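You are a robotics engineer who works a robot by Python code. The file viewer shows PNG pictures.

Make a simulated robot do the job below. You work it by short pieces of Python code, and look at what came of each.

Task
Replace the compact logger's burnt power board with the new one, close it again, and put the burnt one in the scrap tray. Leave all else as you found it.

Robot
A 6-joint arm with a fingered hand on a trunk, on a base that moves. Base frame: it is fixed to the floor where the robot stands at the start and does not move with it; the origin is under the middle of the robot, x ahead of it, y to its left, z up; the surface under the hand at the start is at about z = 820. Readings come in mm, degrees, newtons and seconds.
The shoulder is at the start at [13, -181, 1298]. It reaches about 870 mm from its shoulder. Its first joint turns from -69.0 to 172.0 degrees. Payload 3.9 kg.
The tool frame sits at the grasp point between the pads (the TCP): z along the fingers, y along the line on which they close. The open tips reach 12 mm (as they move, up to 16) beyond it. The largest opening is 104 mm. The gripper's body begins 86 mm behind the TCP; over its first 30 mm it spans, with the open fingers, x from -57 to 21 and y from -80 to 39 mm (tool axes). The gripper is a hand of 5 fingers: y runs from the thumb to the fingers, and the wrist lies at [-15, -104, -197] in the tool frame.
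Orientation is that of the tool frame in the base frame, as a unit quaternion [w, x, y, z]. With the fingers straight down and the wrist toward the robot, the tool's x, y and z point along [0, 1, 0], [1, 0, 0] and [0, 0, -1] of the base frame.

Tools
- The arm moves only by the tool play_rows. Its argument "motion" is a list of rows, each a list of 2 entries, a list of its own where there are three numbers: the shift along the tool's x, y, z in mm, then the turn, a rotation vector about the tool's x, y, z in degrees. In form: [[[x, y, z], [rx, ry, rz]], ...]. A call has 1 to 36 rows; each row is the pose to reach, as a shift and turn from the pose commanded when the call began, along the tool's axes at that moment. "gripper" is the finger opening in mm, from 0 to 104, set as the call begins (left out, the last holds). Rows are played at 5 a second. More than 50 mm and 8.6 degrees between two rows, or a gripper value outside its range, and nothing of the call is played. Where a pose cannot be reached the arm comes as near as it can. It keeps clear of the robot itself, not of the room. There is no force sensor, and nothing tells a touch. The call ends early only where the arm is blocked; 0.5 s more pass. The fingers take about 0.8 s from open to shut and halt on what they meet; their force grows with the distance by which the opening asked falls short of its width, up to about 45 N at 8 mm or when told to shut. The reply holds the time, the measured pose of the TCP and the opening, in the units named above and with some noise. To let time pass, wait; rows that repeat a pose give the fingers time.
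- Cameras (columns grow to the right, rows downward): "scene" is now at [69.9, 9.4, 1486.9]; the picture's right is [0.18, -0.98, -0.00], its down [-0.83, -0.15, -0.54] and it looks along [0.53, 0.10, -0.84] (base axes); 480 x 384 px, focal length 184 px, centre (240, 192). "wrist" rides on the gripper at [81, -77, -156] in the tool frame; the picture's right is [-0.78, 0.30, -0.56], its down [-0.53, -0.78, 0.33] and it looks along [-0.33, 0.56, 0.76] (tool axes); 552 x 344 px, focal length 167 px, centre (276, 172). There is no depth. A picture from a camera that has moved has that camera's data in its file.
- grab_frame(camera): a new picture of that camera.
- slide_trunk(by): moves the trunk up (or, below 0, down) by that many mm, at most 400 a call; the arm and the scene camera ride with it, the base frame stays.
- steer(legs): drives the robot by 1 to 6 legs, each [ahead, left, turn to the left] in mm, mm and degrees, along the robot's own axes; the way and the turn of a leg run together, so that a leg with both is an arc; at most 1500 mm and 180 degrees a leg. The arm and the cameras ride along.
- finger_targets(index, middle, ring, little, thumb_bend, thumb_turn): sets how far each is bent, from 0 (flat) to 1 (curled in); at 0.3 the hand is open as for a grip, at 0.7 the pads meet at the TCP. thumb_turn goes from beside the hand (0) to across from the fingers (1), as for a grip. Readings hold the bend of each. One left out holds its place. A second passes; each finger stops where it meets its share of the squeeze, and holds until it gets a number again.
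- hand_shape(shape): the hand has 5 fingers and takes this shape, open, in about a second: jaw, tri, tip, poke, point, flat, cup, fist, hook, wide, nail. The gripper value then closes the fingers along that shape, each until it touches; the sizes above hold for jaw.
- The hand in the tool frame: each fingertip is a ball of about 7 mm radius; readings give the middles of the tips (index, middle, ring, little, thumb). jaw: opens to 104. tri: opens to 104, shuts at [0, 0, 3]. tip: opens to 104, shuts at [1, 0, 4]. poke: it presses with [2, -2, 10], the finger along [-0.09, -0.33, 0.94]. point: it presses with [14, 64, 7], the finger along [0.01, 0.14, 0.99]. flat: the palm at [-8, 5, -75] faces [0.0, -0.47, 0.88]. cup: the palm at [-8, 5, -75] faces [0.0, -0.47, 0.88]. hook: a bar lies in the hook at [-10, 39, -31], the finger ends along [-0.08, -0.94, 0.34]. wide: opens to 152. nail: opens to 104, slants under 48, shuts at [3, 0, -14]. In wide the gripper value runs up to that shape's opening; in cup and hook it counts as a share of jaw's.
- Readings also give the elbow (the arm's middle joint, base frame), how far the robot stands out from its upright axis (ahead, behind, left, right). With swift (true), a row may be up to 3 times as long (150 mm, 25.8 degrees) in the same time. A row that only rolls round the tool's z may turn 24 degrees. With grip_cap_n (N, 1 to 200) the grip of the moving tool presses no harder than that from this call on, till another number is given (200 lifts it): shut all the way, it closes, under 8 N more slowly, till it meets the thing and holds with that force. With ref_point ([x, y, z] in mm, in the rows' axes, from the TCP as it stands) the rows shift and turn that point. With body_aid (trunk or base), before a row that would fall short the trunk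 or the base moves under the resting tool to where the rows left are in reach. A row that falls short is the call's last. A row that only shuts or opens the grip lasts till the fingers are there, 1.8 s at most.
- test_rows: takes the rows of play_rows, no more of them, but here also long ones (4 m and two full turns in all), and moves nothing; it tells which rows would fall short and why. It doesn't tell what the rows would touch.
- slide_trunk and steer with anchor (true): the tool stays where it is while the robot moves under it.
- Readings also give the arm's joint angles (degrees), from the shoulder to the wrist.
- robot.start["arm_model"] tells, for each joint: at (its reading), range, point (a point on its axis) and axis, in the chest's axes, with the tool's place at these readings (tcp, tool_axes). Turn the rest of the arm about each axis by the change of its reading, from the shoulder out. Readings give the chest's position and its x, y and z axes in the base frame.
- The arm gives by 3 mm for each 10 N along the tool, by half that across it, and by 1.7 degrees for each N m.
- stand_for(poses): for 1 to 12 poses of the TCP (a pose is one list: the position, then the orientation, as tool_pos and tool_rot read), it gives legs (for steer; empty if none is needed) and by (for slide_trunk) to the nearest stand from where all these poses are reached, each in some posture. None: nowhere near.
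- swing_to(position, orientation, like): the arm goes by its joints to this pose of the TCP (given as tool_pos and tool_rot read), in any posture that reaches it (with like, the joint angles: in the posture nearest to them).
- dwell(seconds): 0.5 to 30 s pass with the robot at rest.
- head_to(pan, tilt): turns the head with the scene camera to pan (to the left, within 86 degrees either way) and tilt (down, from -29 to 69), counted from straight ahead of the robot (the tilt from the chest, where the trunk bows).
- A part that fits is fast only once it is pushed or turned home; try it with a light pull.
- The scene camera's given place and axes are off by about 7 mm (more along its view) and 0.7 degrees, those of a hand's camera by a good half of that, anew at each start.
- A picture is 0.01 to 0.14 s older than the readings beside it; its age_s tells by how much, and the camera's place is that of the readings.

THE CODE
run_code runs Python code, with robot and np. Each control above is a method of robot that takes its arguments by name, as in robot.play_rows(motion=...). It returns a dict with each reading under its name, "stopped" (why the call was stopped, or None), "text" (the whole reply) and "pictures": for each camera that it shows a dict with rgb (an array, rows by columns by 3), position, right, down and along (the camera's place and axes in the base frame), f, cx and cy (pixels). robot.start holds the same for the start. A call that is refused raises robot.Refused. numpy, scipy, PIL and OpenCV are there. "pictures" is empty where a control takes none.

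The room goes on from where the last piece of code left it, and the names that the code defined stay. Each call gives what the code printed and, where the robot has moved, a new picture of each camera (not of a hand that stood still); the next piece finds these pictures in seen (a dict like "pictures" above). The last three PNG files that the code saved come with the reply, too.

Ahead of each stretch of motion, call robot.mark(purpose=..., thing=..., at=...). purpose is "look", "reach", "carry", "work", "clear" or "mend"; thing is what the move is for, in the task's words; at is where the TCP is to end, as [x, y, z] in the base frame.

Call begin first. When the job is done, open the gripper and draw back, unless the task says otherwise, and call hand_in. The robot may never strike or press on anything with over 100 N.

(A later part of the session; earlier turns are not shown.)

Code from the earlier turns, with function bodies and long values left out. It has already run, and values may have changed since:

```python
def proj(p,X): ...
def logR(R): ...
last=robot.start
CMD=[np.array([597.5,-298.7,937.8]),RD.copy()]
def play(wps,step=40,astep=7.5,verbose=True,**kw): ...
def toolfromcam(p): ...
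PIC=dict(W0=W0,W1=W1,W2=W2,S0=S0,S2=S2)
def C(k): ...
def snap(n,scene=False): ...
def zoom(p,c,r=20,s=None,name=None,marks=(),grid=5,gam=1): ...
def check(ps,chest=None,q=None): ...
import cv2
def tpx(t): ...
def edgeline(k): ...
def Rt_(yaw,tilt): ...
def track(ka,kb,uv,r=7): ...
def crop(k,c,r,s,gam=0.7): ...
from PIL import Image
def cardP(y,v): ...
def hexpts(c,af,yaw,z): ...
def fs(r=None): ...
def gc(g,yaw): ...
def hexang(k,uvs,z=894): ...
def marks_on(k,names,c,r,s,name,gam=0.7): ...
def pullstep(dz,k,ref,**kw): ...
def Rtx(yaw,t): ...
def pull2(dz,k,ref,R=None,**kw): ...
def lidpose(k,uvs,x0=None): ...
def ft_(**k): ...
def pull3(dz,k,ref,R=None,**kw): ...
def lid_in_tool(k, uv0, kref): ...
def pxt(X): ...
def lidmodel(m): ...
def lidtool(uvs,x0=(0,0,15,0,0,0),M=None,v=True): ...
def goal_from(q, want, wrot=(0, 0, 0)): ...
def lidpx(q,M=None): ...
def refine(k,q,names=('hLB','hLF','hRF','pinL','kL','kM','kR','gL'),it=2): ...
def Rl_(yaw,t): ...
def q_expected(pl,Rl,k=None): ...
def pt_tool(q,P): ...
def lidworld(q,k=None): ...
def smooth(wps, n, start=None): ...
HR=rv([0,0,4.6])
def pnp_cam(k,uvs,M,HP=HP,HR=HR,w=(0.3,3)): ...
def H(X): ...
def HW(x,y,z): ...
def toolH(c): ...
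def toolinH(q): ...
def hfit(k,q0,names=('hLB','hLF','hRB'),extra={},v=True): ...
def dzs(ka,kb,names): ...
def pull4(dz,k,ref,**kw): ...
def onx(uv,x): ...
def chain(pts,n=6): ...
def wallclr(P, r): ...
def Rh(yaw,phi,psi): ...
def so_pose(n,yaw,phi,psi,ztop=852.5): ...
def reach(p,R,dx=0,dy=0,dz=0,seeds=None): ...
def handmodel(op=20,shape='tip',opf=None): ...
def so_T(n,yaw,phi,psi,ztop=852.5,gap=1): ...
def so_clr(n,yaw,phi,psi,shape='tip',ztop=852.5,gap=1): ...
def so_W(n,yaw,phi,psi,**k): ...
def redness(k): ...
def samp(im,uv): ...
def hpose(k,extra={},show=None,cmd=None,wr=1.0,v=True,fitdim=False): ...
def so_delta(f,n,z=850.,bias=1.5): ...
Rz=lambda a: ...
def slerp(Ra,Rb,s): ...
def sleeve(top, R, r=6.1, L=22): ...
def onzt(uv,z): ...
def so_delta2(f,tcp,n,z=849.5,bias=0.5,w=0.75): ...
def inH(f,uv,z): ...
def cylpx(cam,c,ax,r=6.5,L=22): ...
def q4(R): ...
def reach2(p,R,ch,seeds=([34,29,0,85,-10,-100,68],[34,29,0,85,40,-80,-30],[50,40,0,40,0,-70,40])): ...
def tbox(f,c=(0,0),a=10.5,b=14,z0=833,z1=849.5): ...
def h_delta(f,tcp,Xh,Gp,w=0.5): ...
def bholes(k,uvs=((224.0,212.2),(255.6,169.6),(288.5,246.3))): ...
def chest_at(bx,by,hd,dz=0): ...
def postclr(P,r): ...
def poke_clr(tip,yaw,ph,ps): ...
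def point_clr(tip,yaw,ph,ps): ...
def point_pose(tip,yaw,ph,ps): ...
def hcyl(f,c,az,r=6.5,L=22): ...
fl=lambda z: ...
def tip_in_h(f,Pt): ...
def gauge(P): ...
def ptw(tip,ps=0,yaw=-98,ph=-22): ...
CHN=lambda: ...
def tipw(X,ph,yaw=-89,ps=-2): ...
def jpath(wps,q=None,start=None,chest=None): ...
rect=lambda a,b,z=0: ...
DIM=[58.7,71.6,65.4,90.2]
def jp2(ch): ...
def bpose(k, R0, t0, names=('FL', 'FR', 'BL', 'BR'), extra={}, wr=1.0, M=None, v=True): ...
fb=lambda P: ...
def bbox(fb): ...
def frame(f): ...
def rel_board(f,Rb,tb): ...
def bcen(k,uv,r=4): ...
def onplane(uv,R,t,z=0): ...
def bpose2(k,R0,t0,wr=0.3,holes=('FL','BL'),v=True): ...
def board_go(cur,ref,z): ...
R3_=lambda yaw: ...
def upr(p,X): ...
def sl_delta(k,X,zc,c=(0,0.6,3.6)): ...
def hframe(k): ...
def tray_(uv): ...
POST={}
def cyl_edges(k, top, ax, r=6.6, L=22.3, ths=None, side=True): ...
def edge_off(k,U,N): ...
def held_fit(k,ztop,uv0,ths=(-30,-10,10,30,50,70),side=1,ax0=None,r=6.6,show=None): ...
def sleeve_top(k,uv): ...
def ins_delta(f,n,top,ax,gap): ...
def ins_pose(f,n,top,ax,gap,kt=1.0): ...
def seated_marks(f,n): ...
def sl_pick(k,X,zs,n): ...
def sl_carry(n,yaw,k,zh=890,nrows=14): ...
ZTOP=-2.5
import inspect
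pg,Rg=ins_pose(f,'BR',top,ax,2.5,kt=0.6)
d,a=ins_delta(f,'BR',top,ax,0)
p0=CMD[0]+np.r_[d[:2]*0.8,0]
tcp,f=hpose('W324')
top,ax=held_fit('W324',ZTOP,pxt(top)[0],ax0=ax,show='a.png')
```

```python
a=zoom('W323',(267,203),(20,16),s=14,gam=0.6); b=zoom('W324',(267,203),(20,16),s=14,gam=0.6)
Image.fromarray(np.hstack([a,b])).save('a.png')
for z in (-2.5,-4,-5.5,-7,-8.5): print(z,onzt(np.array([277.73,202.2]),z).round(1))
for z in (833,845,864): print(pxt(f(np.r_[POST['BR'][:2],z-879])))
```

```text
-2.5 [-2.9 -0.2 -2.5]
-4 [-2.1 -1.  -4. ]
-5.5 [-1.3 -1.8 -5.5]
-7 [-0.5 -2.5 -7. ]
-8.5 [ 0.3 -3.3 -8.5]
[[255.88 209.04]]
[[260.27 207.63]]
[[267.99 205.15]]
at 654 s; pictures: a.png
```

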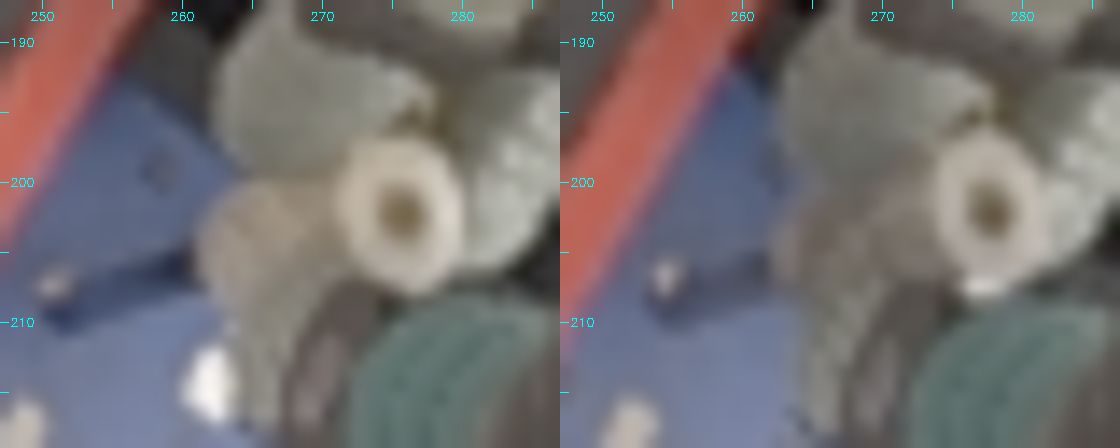

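```python
def postline(k,f,n,zs=(836,839,842,845,848)):
    im=PIC[k]['rgb'].astype('f4'); g=im[...,2]; out=[]
    for z in zs:
        P=np.r_[POST[n][:2],z-879]; u=pxt(f(P))[0]; e=pxt(f(P+[0,0,3]))[0]-u; e/=np.linalg.norm(e); nn=np.array([-e[1],e[0]])
        ss=np.arange(-4,4.01,.1); pr=np.mean([samp(g,u+e*t+ss[:,None]*nn) for t in (-.5,0,.5)],0)
        bg=np.linspace(pr[:8].mean(),pr[-8:].mean(),len(ss)); w=np.maximum(1-pr/bg-0.08,0); out.append((z,round(float((w*ss).sum()/w.sum()),2),round(float(w.max()),2)))
    return out
t3,f3=hpose('W323',cmd=(CMD[0]+[0,0,8],CMD[1])); t2,f2=hpose('W322',cmd=(np.array([509.44,-139.97,890.]),R3_(-78)))
print(postline('W322',f2,'BR',(836,839,842,845,848,851))); print(postline('W323',f3,'BR')); print(postline('W324',f,'BR',(836,839,842,845)))
top_=onzt(np.array([277.73,202.2]),-6.5); ax_=np.array([0.03,0.028,1.]); ax_/=np.linalg.norm(ax_); ins_delta(f,'BR',top_,ax_,0)
mk=lambda f,top,ax:[pxt(f(np.r_[POST['BR'][:2],z-879]))[0] for z in (833,839,845,864)]+[cyl_edges(0,top,ax,ths=np.arange(0,361,10),side=False)[0]]
a=zoom('W323',(265,204),(18,12),s=18,gam=0.6,marks=mk(f3,np.array([-0.4,-1.9,-2.5]),ax_)); b=zoom('W324',(265,204),(18,12),s=18,gam=0.6,marks=mk(f,top_,ax_))
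Image.fromarray(np.hstack([a,b])).save('a.png')
```

```text
W323 TCP in housing [ 33.9 -34.7 887.4] cmd [ 34.1 -34.1 885. ] rot [-0.  -0.1  0.5] med res 0.15 105 ['hLB', 'hRB'] 
W322 TCP in housing [ 35.  -34.1 891.5] cmd [ 34.2 -33.4 890. ] rot [-0.2 -0.2  0.2] med res 0.14 105 ['hLB', 'hRB'] 
[(836, -0.28, 0.3), (839, -0.56, 0.32), (842, -0.62, 0.34), (845, -0.57, 0.38), (848, -0.63, 0.43), (851, -0.61, 0.48)]
[(836, -0.6, 0.26), (839, -0.6, 0.25), (842, -0.6, 0.3), (845, -0.67, 0.35), (848, -0.65, 0.43)]
[(836, -0.69, 0.32), (839, -0.58, 0.28), (842, -0.5, 0.29), (845, -0.58, 0.34)]
bottom in housing [ 34.6 -33.7 863. ] axis tilt [ 0.6 -1.9] delta [-0.4  0.3  1.2]
at 654 s; pictures: a.png
```

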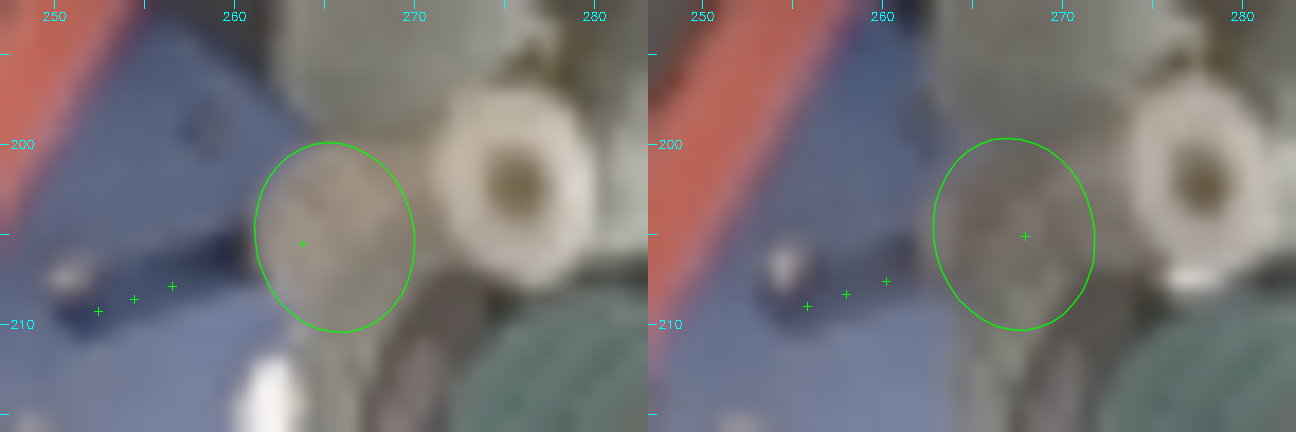

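```python
ks=[k for k in PIC if k[0]=='W']; print(ks[-70:])
HF={}
for k in ks[-70:]:
    pt,Rt=toolfromcam(PIC[k])
    h=H(pt)
    if abs(h[0])<90 and abs(h[1])<110 and pt[2]<1000 and Rt[2,2]<-0.9:
        try:
            t,ff=hpose(k,cmd=(pt,Rt),v=False); HF[k]=ff
            print(k,t.round(1),round(np.degrees(np.arctan2(-Rt[0,0],Rt[1,0])),0),[ (n,[o[1] for o in postline(k,ff,n,(840,846,852,858)) if o[2]>0.25]) for n in ('BR','BL','FL')])
        except Exception as e: print(k,e)
```

```text
['W257', 'W258', 'W259', 'W260', 'W261', 'W262', 'W263', 'W264', 'W265', 'W266', 'W267', 'W268', 'W269', 'W270', 'W271', 'W272', 'W273', 'W274', 'W275', 'W276', 'W277', 'W278', 'W279', 'W280', 'W281', 'W282', 'W283', 'W284', 'W285', 'W286', 'W287', 'W288', 'W289', 'W290', 'W291', 'W292', 'W293', 'W294', 'W295', 'W296', 'W297', 'W298', 'W299', 'W300', 'W301', 'W302', 'W303', 'W304', 'W305', 'W306', 'W307', 'W308', 'W309', 'W310', 'W311', 'W312', 'W313', 'W314', 'W315', 'W316', 'W317', 'W318', 'W319', 'W320', 'W321a', 'W321b', 'W321c', 'W322', 'W323', 'W324']
code379:6: RuntimeWarning: invalid value encountered in scalar divide
  bg=np.linspace(pr[:8].mean(),pr[-8:].mean(),len(ss)); w=np.maximum(1-pr/bg-0.08,0); out.append((z,round(float((w*ss).sum()/w.sum()),2),round(float(w.max()),2)))
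W257 [-35.9 -43.6 856.4] 52.0 [('BR', []), ('BL', []), ('FL', [0.45, 0.28, 0.31, 0.18])]
W258 [-36.6 -44.2 905.3] 52.0 [('BR', [-0.58, 1.08]), ('BL', []), ('FL', [0.11, 0.16, 0.2])]
W259 [-36.4 -43.7 905.3] 52.0 [('BR', [-1.2, 0.72]), ('BL', []), ('FL', [0.2, 0.18, 0.28])]
W266 [ -4.5  -0.3 899. ] 5.0 [('BR', [-1.0]), ('BL', []), ('FL', [-0.13, -0.29, -0.23, -0.03])]
W267 [ -3.3   2.2 850. ] 5.0 [('BR', []), ('BL', []), ('FL', [-0.31, -0.08, -0.13, 0.02])]
W268 [ -1.    2.1 848.7] 5.0 [('BR', []), ('BL', []), ('FL', [-0.18, -0.1, -0.09, 0.46])]
W269 [ -0.7   1.5 861.2] 5.0 [('BR', []), ('BL', [0.41]), ('FL', [-0.29, -0.24, -0.32, 0.16])]
W270 [ -2.4   1.6 937.1] 5.0 [('BR', [0.21, 0.49, 1.51]), ('BL', []), ('FL', [-0.52])]
W278 [-13.   94.4 928.1] -21.0 [('BR', []), ('BL', []), ('FL', [-1.32])]
W279 [-20.9   5.1 884.6] -93.0 [('BR', [-0.47, -0.48, -0.46, 0.52]), ('BL', [-0.21, -0.13, -0.08, -0.05]), ('FL', [3.84, -3.79])]
W280 [-20.5  11.2 858.4] -93.0 [('BR', [0.08, -0.38, -0.49]), ('BL', [-0.35, -0.33, -0.27]), ('FL', [-1.57, 2.33])]
W281 [ -3.8  15.2 860.6] -93.0 [('BR', [-0.17]), ('BL', [-0.1, -0.11]), ('FL', [3.93, 0.58, 3.43])]
W282 [-17.1  22.  860.5] -93.0 [('BR', [0.49, -0.54]), ('BL', [-0.27, -0.28, -0.19]), ('FL', [0.74, 0.72])]
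W283 [-17.6  30.3 855.9] -89.0 [('BR', [1.0, -0.63, -0.51]), ('BL', [0.44, -0.3, -0.28, -0.18]), ('FL', [0.08, -0.33])]
W284 [-14.6  42.  900.9] -92.0 [('BR', [-0.39, -0.7, -1.23, -0.47]), ('BL', [-0.33, -0.35, -0.33, -0.23]), ('FL', [3.01, -3.31])]
W285 [-14.6  -0.3 890.6] -85.0 [('BR', [-0.23, -0.32, -0.46, -0.52]), ('BL', [-0.34, -0.26, -0.22, -0.12]), ('FL', [3.75, -1.4])]
W286 [ -9.2   2.2 842.5] -85.0 [('BR', [-0.07, -3.84]), ('BL', [-0.05, -0.28]), ('FL', [1.86, -0.47, 0.21])]
W287 [-11.1   1.7 841.2] -85.0 [('BR', [-0.5]), ('BL', [-0.25, -0.32]), ('FL', [1.59, -0.71, 0.21])]
W288 [-11.1   1.7 841.2] -85.0 [('BR', [-0.49]), ('BL', [-0.24, -0.33]), ('FL', [1.63, -0.47, 0.13])]
W289 [-10.7   1.7 840.9] -85.0 [('BR', [-0.22, -3.85]), ('BL', [-0.3, -0.66]), ('FL', [1.76, 0.33, -0.75])]
W290 [-10.2   2.2 847.4] -85.0 [('BR', [-0.61]), ('BL', [-0.21, -0.47]), ('FL', [2.77, -0.88, -0.55])]
W291 [-10.2   2.2 847.7] -85.0 [('BR', [-0.72]), ('BL', [-0.21, -0.6]), ('FL', [2.86, -1.1, -1.15])]
W292 [  2.5   2.  908.2] -84.0 [('BR', [-0.31, -0.39, -0.44]), ('BL', [-0.43, -0.31, -0.13]), ('FL', [0.33])]
W293 [ -2.1   0.1 842.6] -83.0 [('BR', [-1.38]), ('BL', [-0.74, -0.86, -0.76, -0.98]), ('FL', [-0.22, 3.85])]
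W294 [ -1.9   0.6 825.6] -83.0 [('BR', [-1.49]), ('BL', [-0.57, -0.3, -0.5]), ('FL', [0.6, 3.81])]
W295 [ -1.7   1.7 822.5] -83.0 [('BR', [-1.63]), ('BL', [-1.08]), ('FL', [3.08])]
W296 [ -1.7   1.7 822.6] -83.0 [('BR', [-0.3, -1.49]), ('BL', [-1.0]), ('FL', [0.74])]
W297 [ -1.4   1.  839.9] -83.0 [('BR', [-0.32, -0.37, -0.46]), ('BL', [-0.57, -0.39]), ('FL', [-0.27, -0.21, 3.91])]
W298 [ -1.    4.8 901.6] -83.0 [('BR', [-0.44, -0.48, -0.36]), ('BL', [-0.39, 0.09, 0.32]), ('FL', [-0.15, -0.13])]
W306 [ -0.4  -1.9 927. ] 5.0 [('BR', []), ('BL', [-0.54]), ('FL', [-0.16])]
W307 [  0.    2.6 883.4] 5.0 [('BR', [0.65]), ('BL', []), ('FL', [])]
W308 [ -0.3   1.9 870.9] 5.0 [('BR', []), ('BL', [-0.17]), ('FL', [-0.16])]
W309 [  0.1   1.9 849.9] 5.0 [('BR', []), ('BL', []), ('FL', [-0.12, -0.13, 0.0, 0.67])]
W310 [ -0.5   1.3 848.9] 5.0 [('BR', []), ('BL', []), ('FL', [-0.18, -0.25, -0.1, 0.68])]
W315 [-37.2 -47.  895.5] 51.0 [('BR', [0.72]), ('BL', []), ('FL', [-0.03, 0.2, -0.21, -0.97])]
W316 [-34.  -49.2 886.3] 52.0 [('BR', []), ('BL', [1.99, -0.71]), ('FL', [0.34, 0.45, -0.75])]
W317 [-35.  -47.9 878.9] 52.0 [('BR', [2.63]), ('BL', []), ('FL', [0.48, 0.64, -0.67])]
W318 [-34.4 -49.2 872. ] 52.0 [('BR', [2.74]), ('BL', []), ('FL', [0.57])]
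W319 [-33.7 -48.7 904.5] 52.0 [('BR', []), ('BL', [1.82]), ('FL', [0.35, -0.24, -1.36])]
W322 [ 35.  -34.1 891.5] -78.0 [('BR', [-0.61, -0.59, -0.58, -0.54]), ('BL', [-0.29, -0.37, -0.46, -0.94]), ('FL', [0.13])]
W323 [ 33.8 -34.6 887.2] -78.0 [('BR', [-0.5, -0.6, -0.53]), ('BL', [-0.4, -0.07, -0.17, -0.27]), ('FL', [0.27, 0.41])]
W324 [ 35.1 -35.1 878.6] -78.0 [('BR', [-0.47, -0.56]), ('BL', [-0.17, -0.24, -0.19, -0.1]), ('FL', [0.11, 0.06, -0.79])]
at 654 s; pictures: none, as the robot has not moved
```

```python
ims=[]
for k in ['W258','W259','W319','W315','W270','W306','W307','W266','W292','W298','W285','W279']:
    ff=HF[k]; P=[pxt(ff(np.r_[POST['BR'][:2],z-879]))[0] for z in (833,848,864)]
    im=zoom(k,P[1],(11,11),s=15,gam=0.7,marks=P); cv2.putText(im,k,(230,320),0,.7,(255,255,0),2); ims.append(im)
Image.fromarray(np.vstack([np.hstack(ims[i:i+4]) for i in (0,4,8)])).save('a.png')
```

```text
at 654 s; pictures: a.png
```

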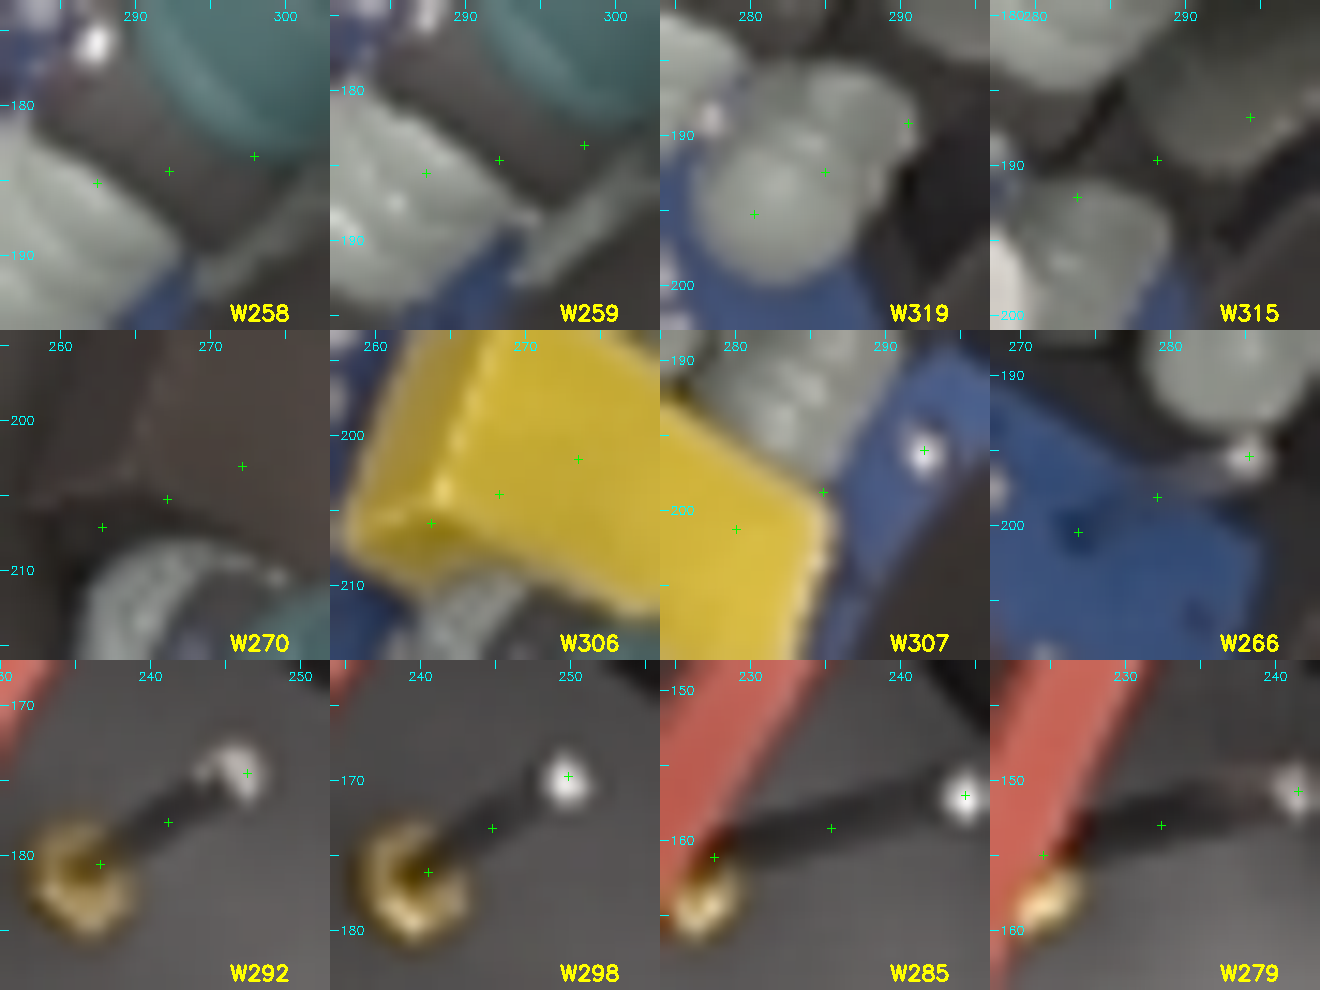

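```python
robot.mark(purpose='mend',thing='standoff',at=[float(CMD[0][0]-1),float(CMD[0][1]-.8),869.])
dl=CMD[1]@np.array([-1.1,0.6,0]); dl[2]=0; p0=CMD[0].copy()
play([(p0+[0,0,1.5],CMD[1]),(p0+dl+[0,0,1.5],CMD[1])]); fs(); snap('325'); tcp,f=hpose('W325')
ZTOP=-6.7
top,ax=held_fit('W325',ZTOP,np.array([277.7,202.2]),ax0=ax_,show='a.png'); ins_delta(f,'BR',top,ax,0); print(pxt(f(POST['BR'])))
```

```text
t 655.0 stop None pos [ 508.1 -141.9  879.1] err [-0.4 -0.5  0.6] rerr [-0.1  0.2 -0.2] w 3.2 q [38.0, 27.3, 0.0, 71.4, -11.9, -92.7, 62.2]
t 655.0 p [508.1, -141.9, 879.1] w 3.2 bend [0.7, 0.69, 0.98, 0.99, 0.66, 1.0] I [8.5 4.4 4.2] M [-8.2  7.6  3.8] T [ -1.2 -12.9   3.5]
W325 TCP in housing [ 33.5 -35.4 881.9] cmd [ 33.1 -34.8 878.5] rot [-0.1 -0.1  0.4] med res 0.17 103 ['hLB', 'hRB'] 
W325 top px [278.12 202.39] top [-1.2 -2.3 -6.7] bottom [ 1.9 -2.7 15.4] px [266.05 204.92] tilt [ 7.8 -1. ] res [-0.1  0.1 -0.1]
a.png origin 253 188 scale 35
bottom in housing [ 34.7 -32.6 866.5] axis tilt [6.6 1.4] delta [-0.5 -0.8 -2.2]
[[265.43 205.03]]
at 655 s; pictures: scene, wrist, a.png
```

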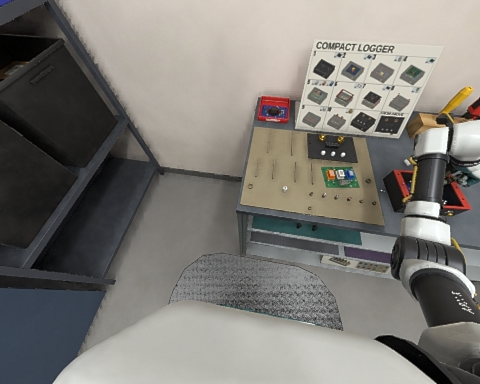

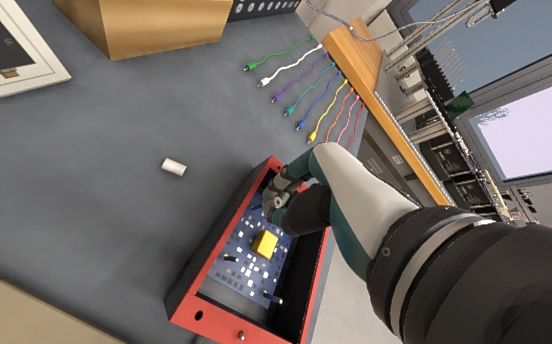

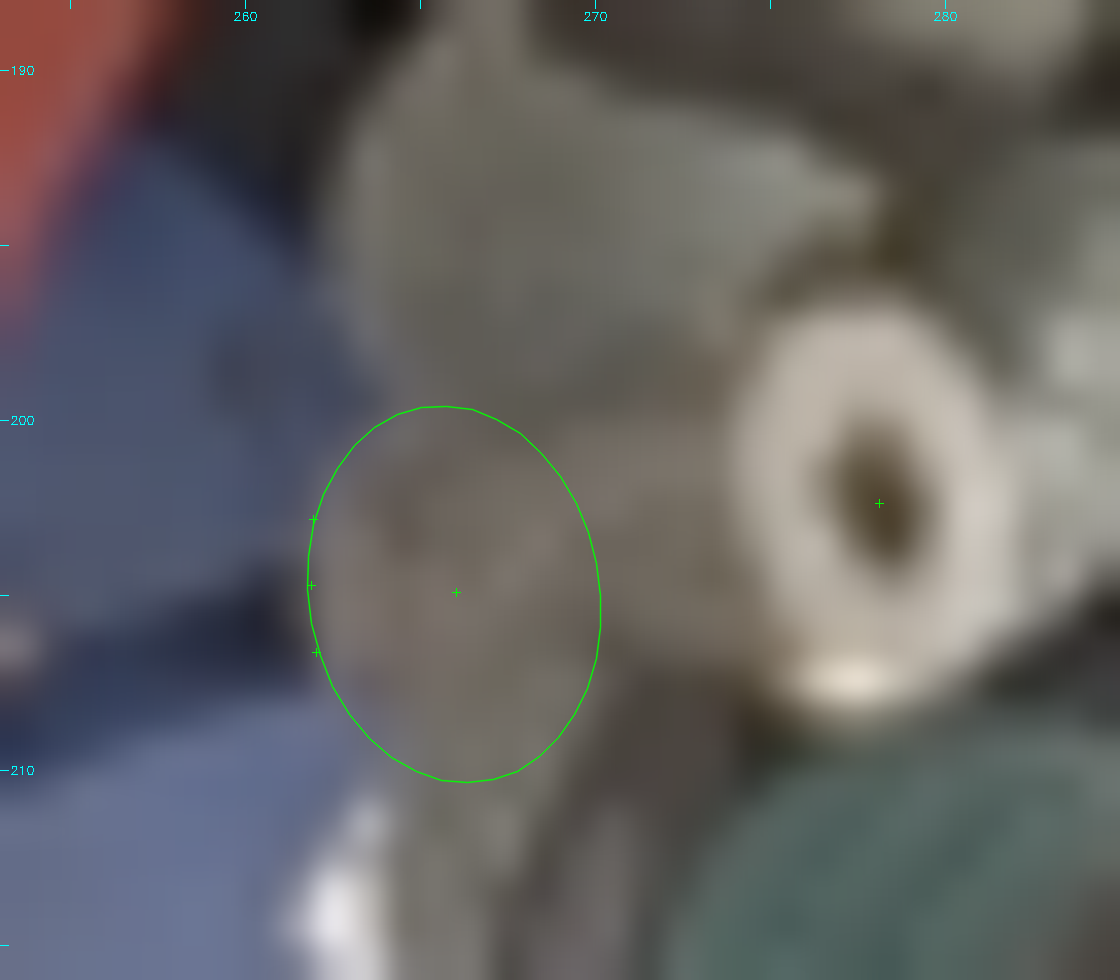

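```python
p0=CMD[0]+HR@np.array([-0.1,-0.3,0])
play([(p0+[0,0,-z],CMD[1]) for z in (1.5,3,4.5)]); fs(); snap('326'); tcp,f=hpose('W326')
ZTOP=-6.2
top,ax=held_fit('W326',ZTOP,np.array([278.1,202.3]),ax0=ax,show='a.png'); ins_delta(f,'BR',top,ax,0); print(pxt(f(POST['BR'])))
```

```text
t 655.8 stop None pos [ 509.1 -141.2  874.7] err [0.7 0.5 0.7] rerr [-0.1  0.2 -0.2] w 3.2 q [37.9, 27.2, 0.0, 70.6, -11.9, -91.9, 62.5]
t 655.8 p [509.1, -141.2, 874.7] w 3.2 bend [0.7, 0.7, 0.98, 0.99, 0.66, 1.0] I [8.5 4.4 4.2] M [-8.2  7.6  3.8] T [ -1.2 -12.9   3.5]
W326 TCP in housing [ 33.6 -35.9 876.9] cmd [ 33.  -35.1 874. ] rot [-0.1 -0.1  0.5] med res 0.18 99 ['hLB'] 
W326 top px [278.47 202.02] top [-1.7 -1.4 -6.2] bottom [ 3.4 -2.1 15.5] px [265.2  203.91] tilt [13.1 -1.7] res [ 0.3 -0.  -0.3  0.   1.7]
a.png origin 253 188 scale 35
bottom in housing [ 36.4 -33.6 861.3] axis tilt [11.7  2.7] delta [-2.3  0.1  2.9]
[[267.5  204.72]]
at 656 s; pictures: scene, wrist, a.png
```

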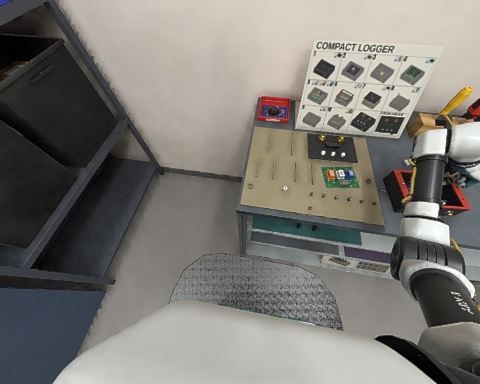

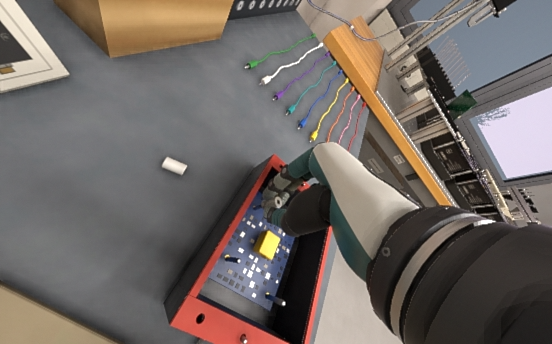

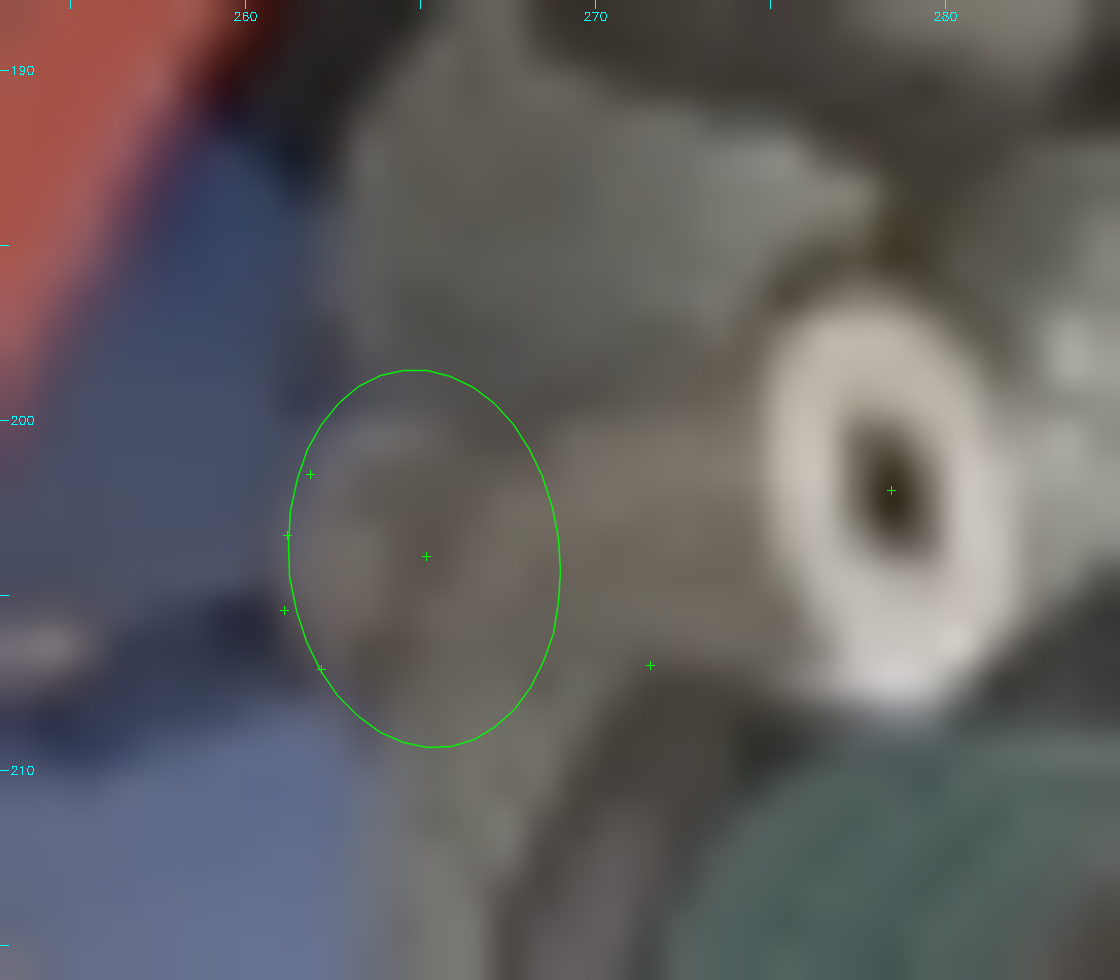

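```python
dl=CMD[1]@np.array([2.0,-0.5,0]); dl[2]=0; p0=CMD[0].copy()
robot.mark(purpose='carry',thing='standoff',at=[float(p0[0]+dl[0]),float(p0[1]+dl[1]),865.])
play([(p0+dl*0.8+[0,0,-0.3],CMD[1]),(p0+dl+[0,0,-1.5],CMD[1]),(p0+dl+[0,0,-3],CMD[1])]); fs(); snap('327'); tcp,f=hpose('W327')
top,ax=held_fit('W327',ZTOP,np.array([278.1,202.3]),ax0=ax_,show='a.png'); ins_delta(f,'BR',top,ax,0); print(pxt(f(POST['BR'])))
```

```text
t 656.8 stop None pos [ 509.8 -141.   870.8] err [-0.5 -0.2 -0.2] rerr [-0.1  0.2 -0.2] w 2.9 q [37.9, 26.9, 0.0, 70.0, -12.3, -91.4, 62.7]
t 656.8 p [509.8, -141.0, 870.8] w 2.9 bend [0.7, 0.7, 0.98, 0.99, 0.66, 1.0] I [8.5 4.4 4.2] M [-8.2  7.6  3.8] T [ -0.2 -13.6   2.4]
W327 TCP in housing [ 34.8 -35.  872.9] cmd [ 34.9 -34.3 871. ] rot [-0.  -0.2  0.4] med res 0.18 98 ['hLB'] 
W327 top px [277.63 202.76] top [-1.  -2.8 -6.2] bottom [ 1.2 -3.  16. ] px [266.15 205.45] tilt [ 5.7 -0.5] res [-0.1  0.1 -0.1]
a.png origin 253 188 scale 35
bottom in housing [ 35.4 -32.1 856.9] axis tilt [4.4 0.6] delta [-1.2 -1.4  7.3]
[[270.26 204.12]]
at 657 s; pictures: scene, wrist, a.png
```

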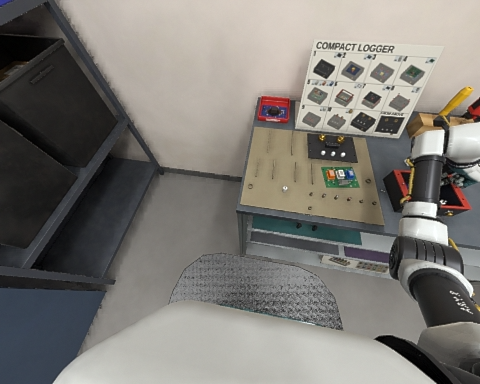

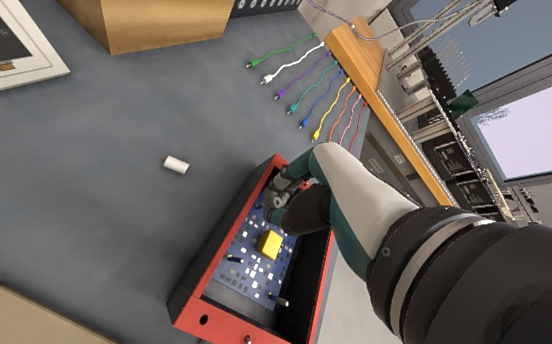

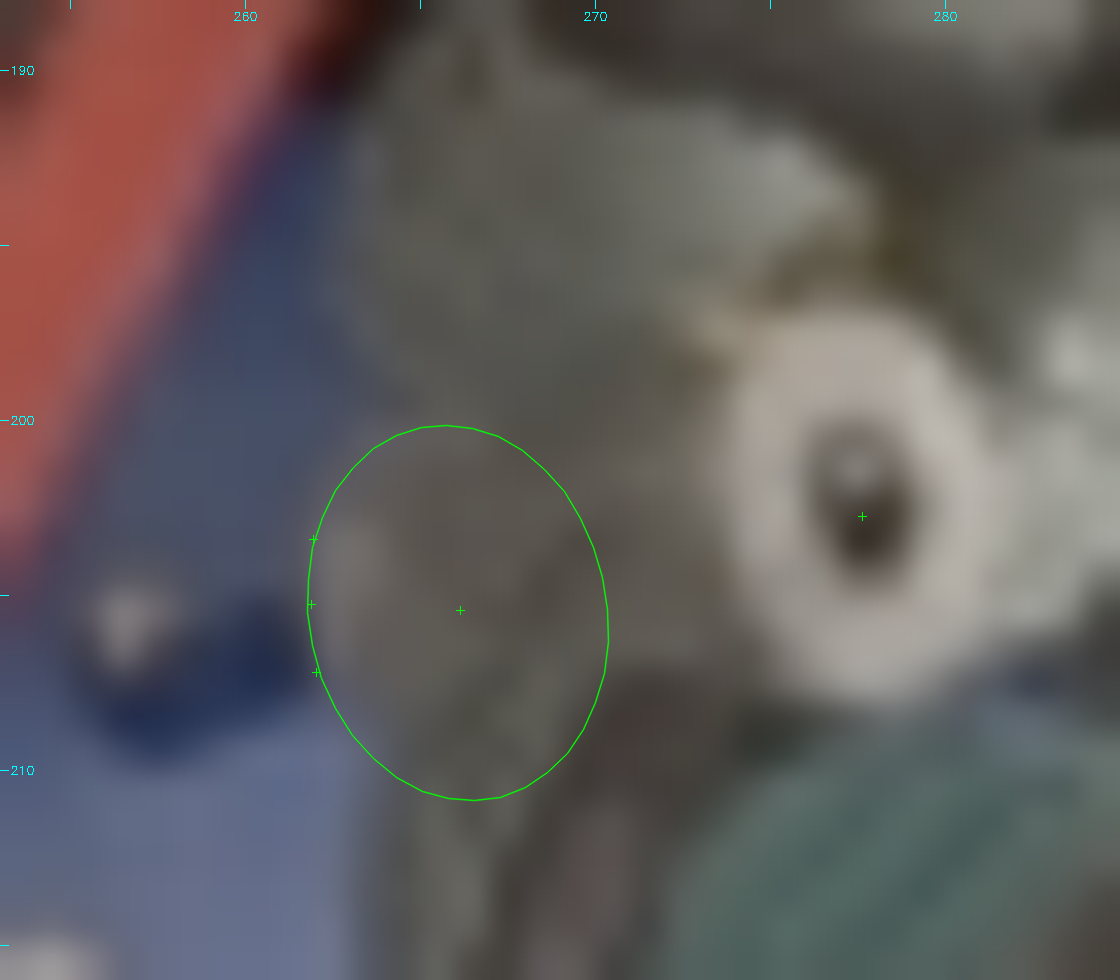

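```python
dl=CMD[1]@np.array([0.3,0.,0]); dl[2]=0; p0=CMD[0]+dl
play([(p0+[0,0,-2],CMD[1]),(p0+[0,0,-4],CMD[1])]); fs(); snap('328'); print(sleeve_top('W328',(277.6,202.5)))
robot.mark(purpose='clear',thing='standoff',at=[float(p0[0]),float(p0[1]),905.])
play([(CMD[0],CMD[1])]*3,gripper=17); fs(); snap('329'); tcp,f=hpose('W329')
a=zoom('W328',(268,203),(20,16),s=14,gam=0.6); b=zoom('W329',(268,203),(20,16),s=14,gam=0.6,marks=seated_marks(f,'BR'))
Image.fromarray(np.hstack([a,b])).save('a.png')
```

```text
t 657.5 stop None pos [ 510.5 -140.1  866.8] err [-0.1  0.7 -0.2] rerr [-0.1  0.2 -0.2] w 2.9 q [37.8, 26.7, 0.0, 69.6, -12.4, -91.0, 62.9]
t 657.5 p [510.5, -140.1, 866.8] w 2.9 bend [0.7, 0.7, 0.98, 0.99, 0.66, 1.0] I [8.5 4.4 4.2] M [-8.6  5.7  3.4] T [ -0.2 -13.6   2.4]
[277.4  203.12]
t 659.3 stop None pos [ 508.4 -135.2  866.8] err [-2.2  5.6 -0.2] rerr [ 0.   0.3 -0.4] w 14.9 q [37.6, 26.4, 0.0, 69.7, -12.7, -91.0, 63.1]
t 659.3 p [508.4, -135.2, 866.8] w 14.9 bend [0.62, 0.66, 0.95, 0.96, 0.64, 1.0] I [ 8.7 15.1  4.9] M [-9.3 13.1  3.8] T [ -0.1 -16.7   3.4]
W329 TCP in housing [ 34.8 -30.8 868.9] cmd [ 35.2 -34.3 867. ] rot [-0.1 -0.2  0.5] med res 0.16 96 ['hLB']
at 659 s; pictures: scene, wrist, a.png
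```

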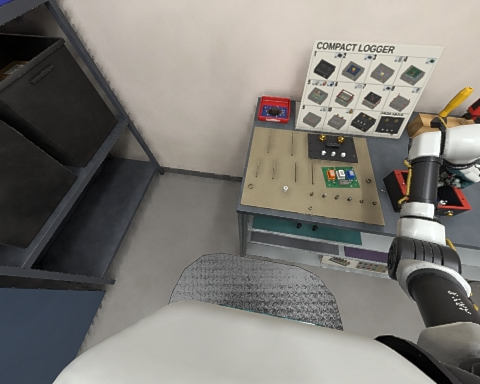

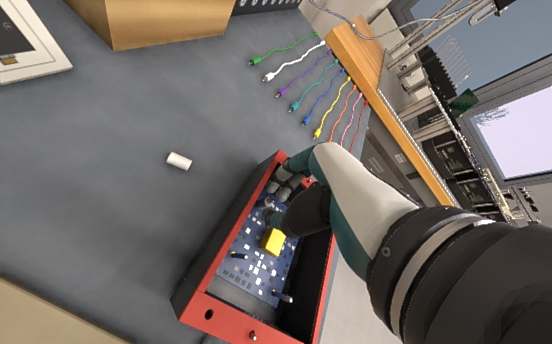

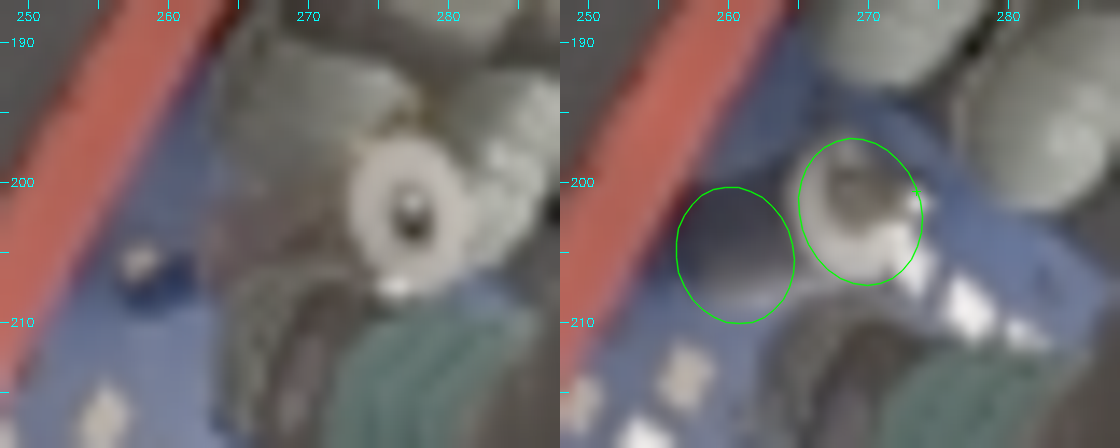

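```python
p0=CMD[0]+[-1.5,5.0,0]
play([(p0+[0,0,z],CMD[1]) for z in (2,10,24,40)]); fs(); snap('330',True); tcp,f=hpose('W330',show='b.png')
zoom('W330',pxt(f(POST['BR']))[0],(30,24),gam=0.7,marks=seated_marks(f,'BR')+seated_marks(f,'FR'),name='a.png'); print(H(np.array(last['tool_pos'])))
```

```text
t 660.6 stop None pos [ 508.5 -134.6  907.2] err [-0.6  1.2  0.2] rerr [ 0.   0.3 -0.3] w 15.8 q [40.0, 27.3, 0.0, 73.9, -12.4, -96.8, 60.4]
t 660.6 p [508.5, -134.6, 907.2] w 15.8 bend [0.62, 0.63, 0.95, 0.96, 0.64, 1.0] I [ 8.7 15.1  4.9] M [-9.1 16.7  4.5] T [ -0.1 -16.7   3.4]
W330 TCP in housing [ 34.6 -29.2 909.7] cmd [ 34.2 -29.2 907. ] rot [-0.1 -0.3  0.4] med res 0.1 112 ['hLB', 'hLF', 'hRB'] 
b.png origin 190 125 scale 7
a.png origin 227 181 scale 20
[ 33.7 -28.  907.2]
at 661 s; pictures: scene, wrist, b.png, a.png
```

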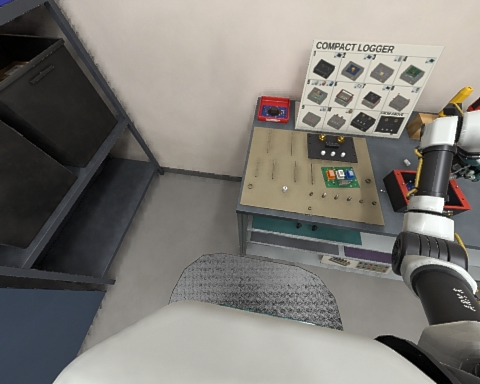

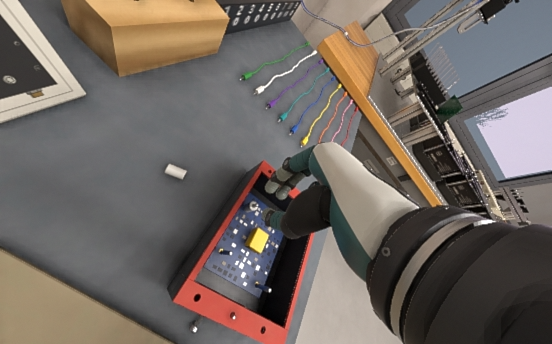

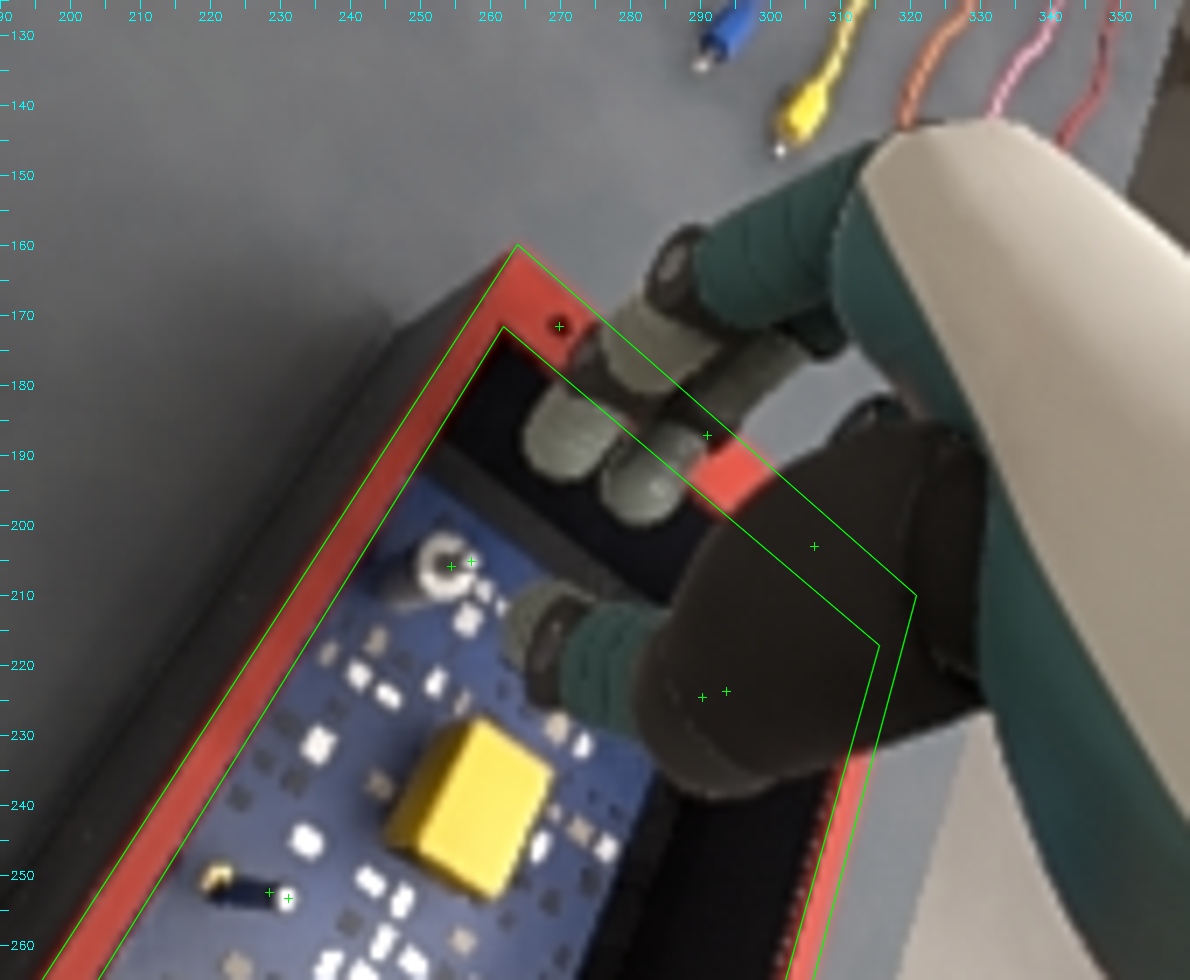

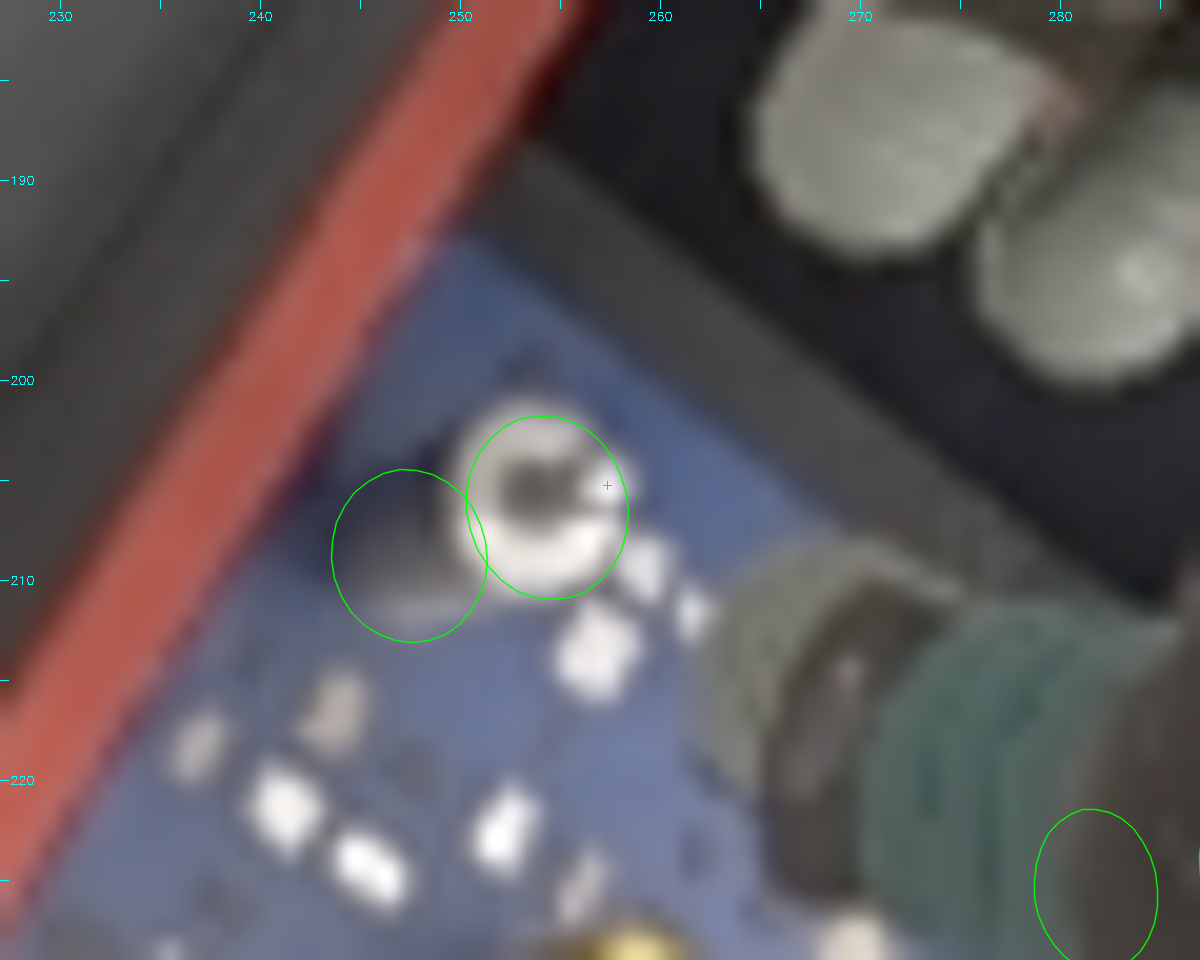

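```python
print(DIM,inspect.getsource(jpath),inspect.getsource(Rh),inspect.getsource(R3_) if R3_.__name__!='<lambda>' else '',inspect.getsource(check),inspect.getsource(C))
p=C('S330'); uv=bcen('S330',(285.5,188),3) if 0 else None
zoom('S330',(286,188),(12,10),name='a.png',marks=[proj(p,np.array([422,333,z])) for z in (828,850)])
for yaw in (-45,-60,-78,-92):
    wps=[(np.array([490,-60,925.]),slerp(CMD[1],R3_(yaw),.2)),(np.array([440,250,915.]),R3_(yaw)),(np.array([422,333,875.]),R3_(yaw)),(np.array([422,333,847.]),R3_(yaw))]
    o=jpath(wps); print(yaw,max(x[0] for x in o),min(x[2] for x in o),o[-1]); check(wps)
```

```text
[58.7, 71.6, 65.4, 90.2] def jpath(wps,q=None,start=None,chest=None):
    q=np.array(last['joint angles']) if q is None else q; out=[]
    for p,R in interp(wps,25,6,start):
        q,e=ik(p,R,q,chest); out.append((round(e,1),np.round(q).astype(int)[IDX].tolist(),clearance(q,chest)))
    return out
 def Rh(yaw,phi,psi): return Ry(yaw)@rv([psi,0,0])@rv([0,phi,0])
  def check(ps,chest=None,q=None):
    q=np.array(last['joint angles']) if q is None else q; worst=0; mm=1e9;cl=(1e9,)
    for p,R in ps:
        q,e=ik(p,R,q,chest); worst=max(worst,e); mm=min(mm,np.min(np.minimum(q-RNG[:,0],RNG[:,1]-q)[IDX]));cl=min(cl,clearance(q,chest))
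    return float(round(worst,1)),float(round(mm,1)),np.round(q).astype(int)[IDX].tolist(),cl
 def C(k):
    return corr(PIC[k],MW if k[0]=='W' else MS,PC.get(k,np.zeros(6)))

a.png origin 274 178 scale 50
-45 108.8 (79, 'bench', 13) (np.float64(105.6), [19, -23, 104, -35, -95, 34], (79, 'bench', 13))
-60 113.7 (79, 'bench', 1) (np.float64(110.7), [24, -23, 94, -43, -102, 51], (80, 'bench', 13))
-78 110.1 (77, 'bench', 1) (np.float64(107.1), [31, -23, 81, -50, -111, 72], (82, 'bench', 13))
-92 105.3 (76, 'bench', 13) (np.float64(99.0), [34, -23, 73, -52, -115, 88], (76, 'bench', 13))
at 661 s; pictures: a.png
```

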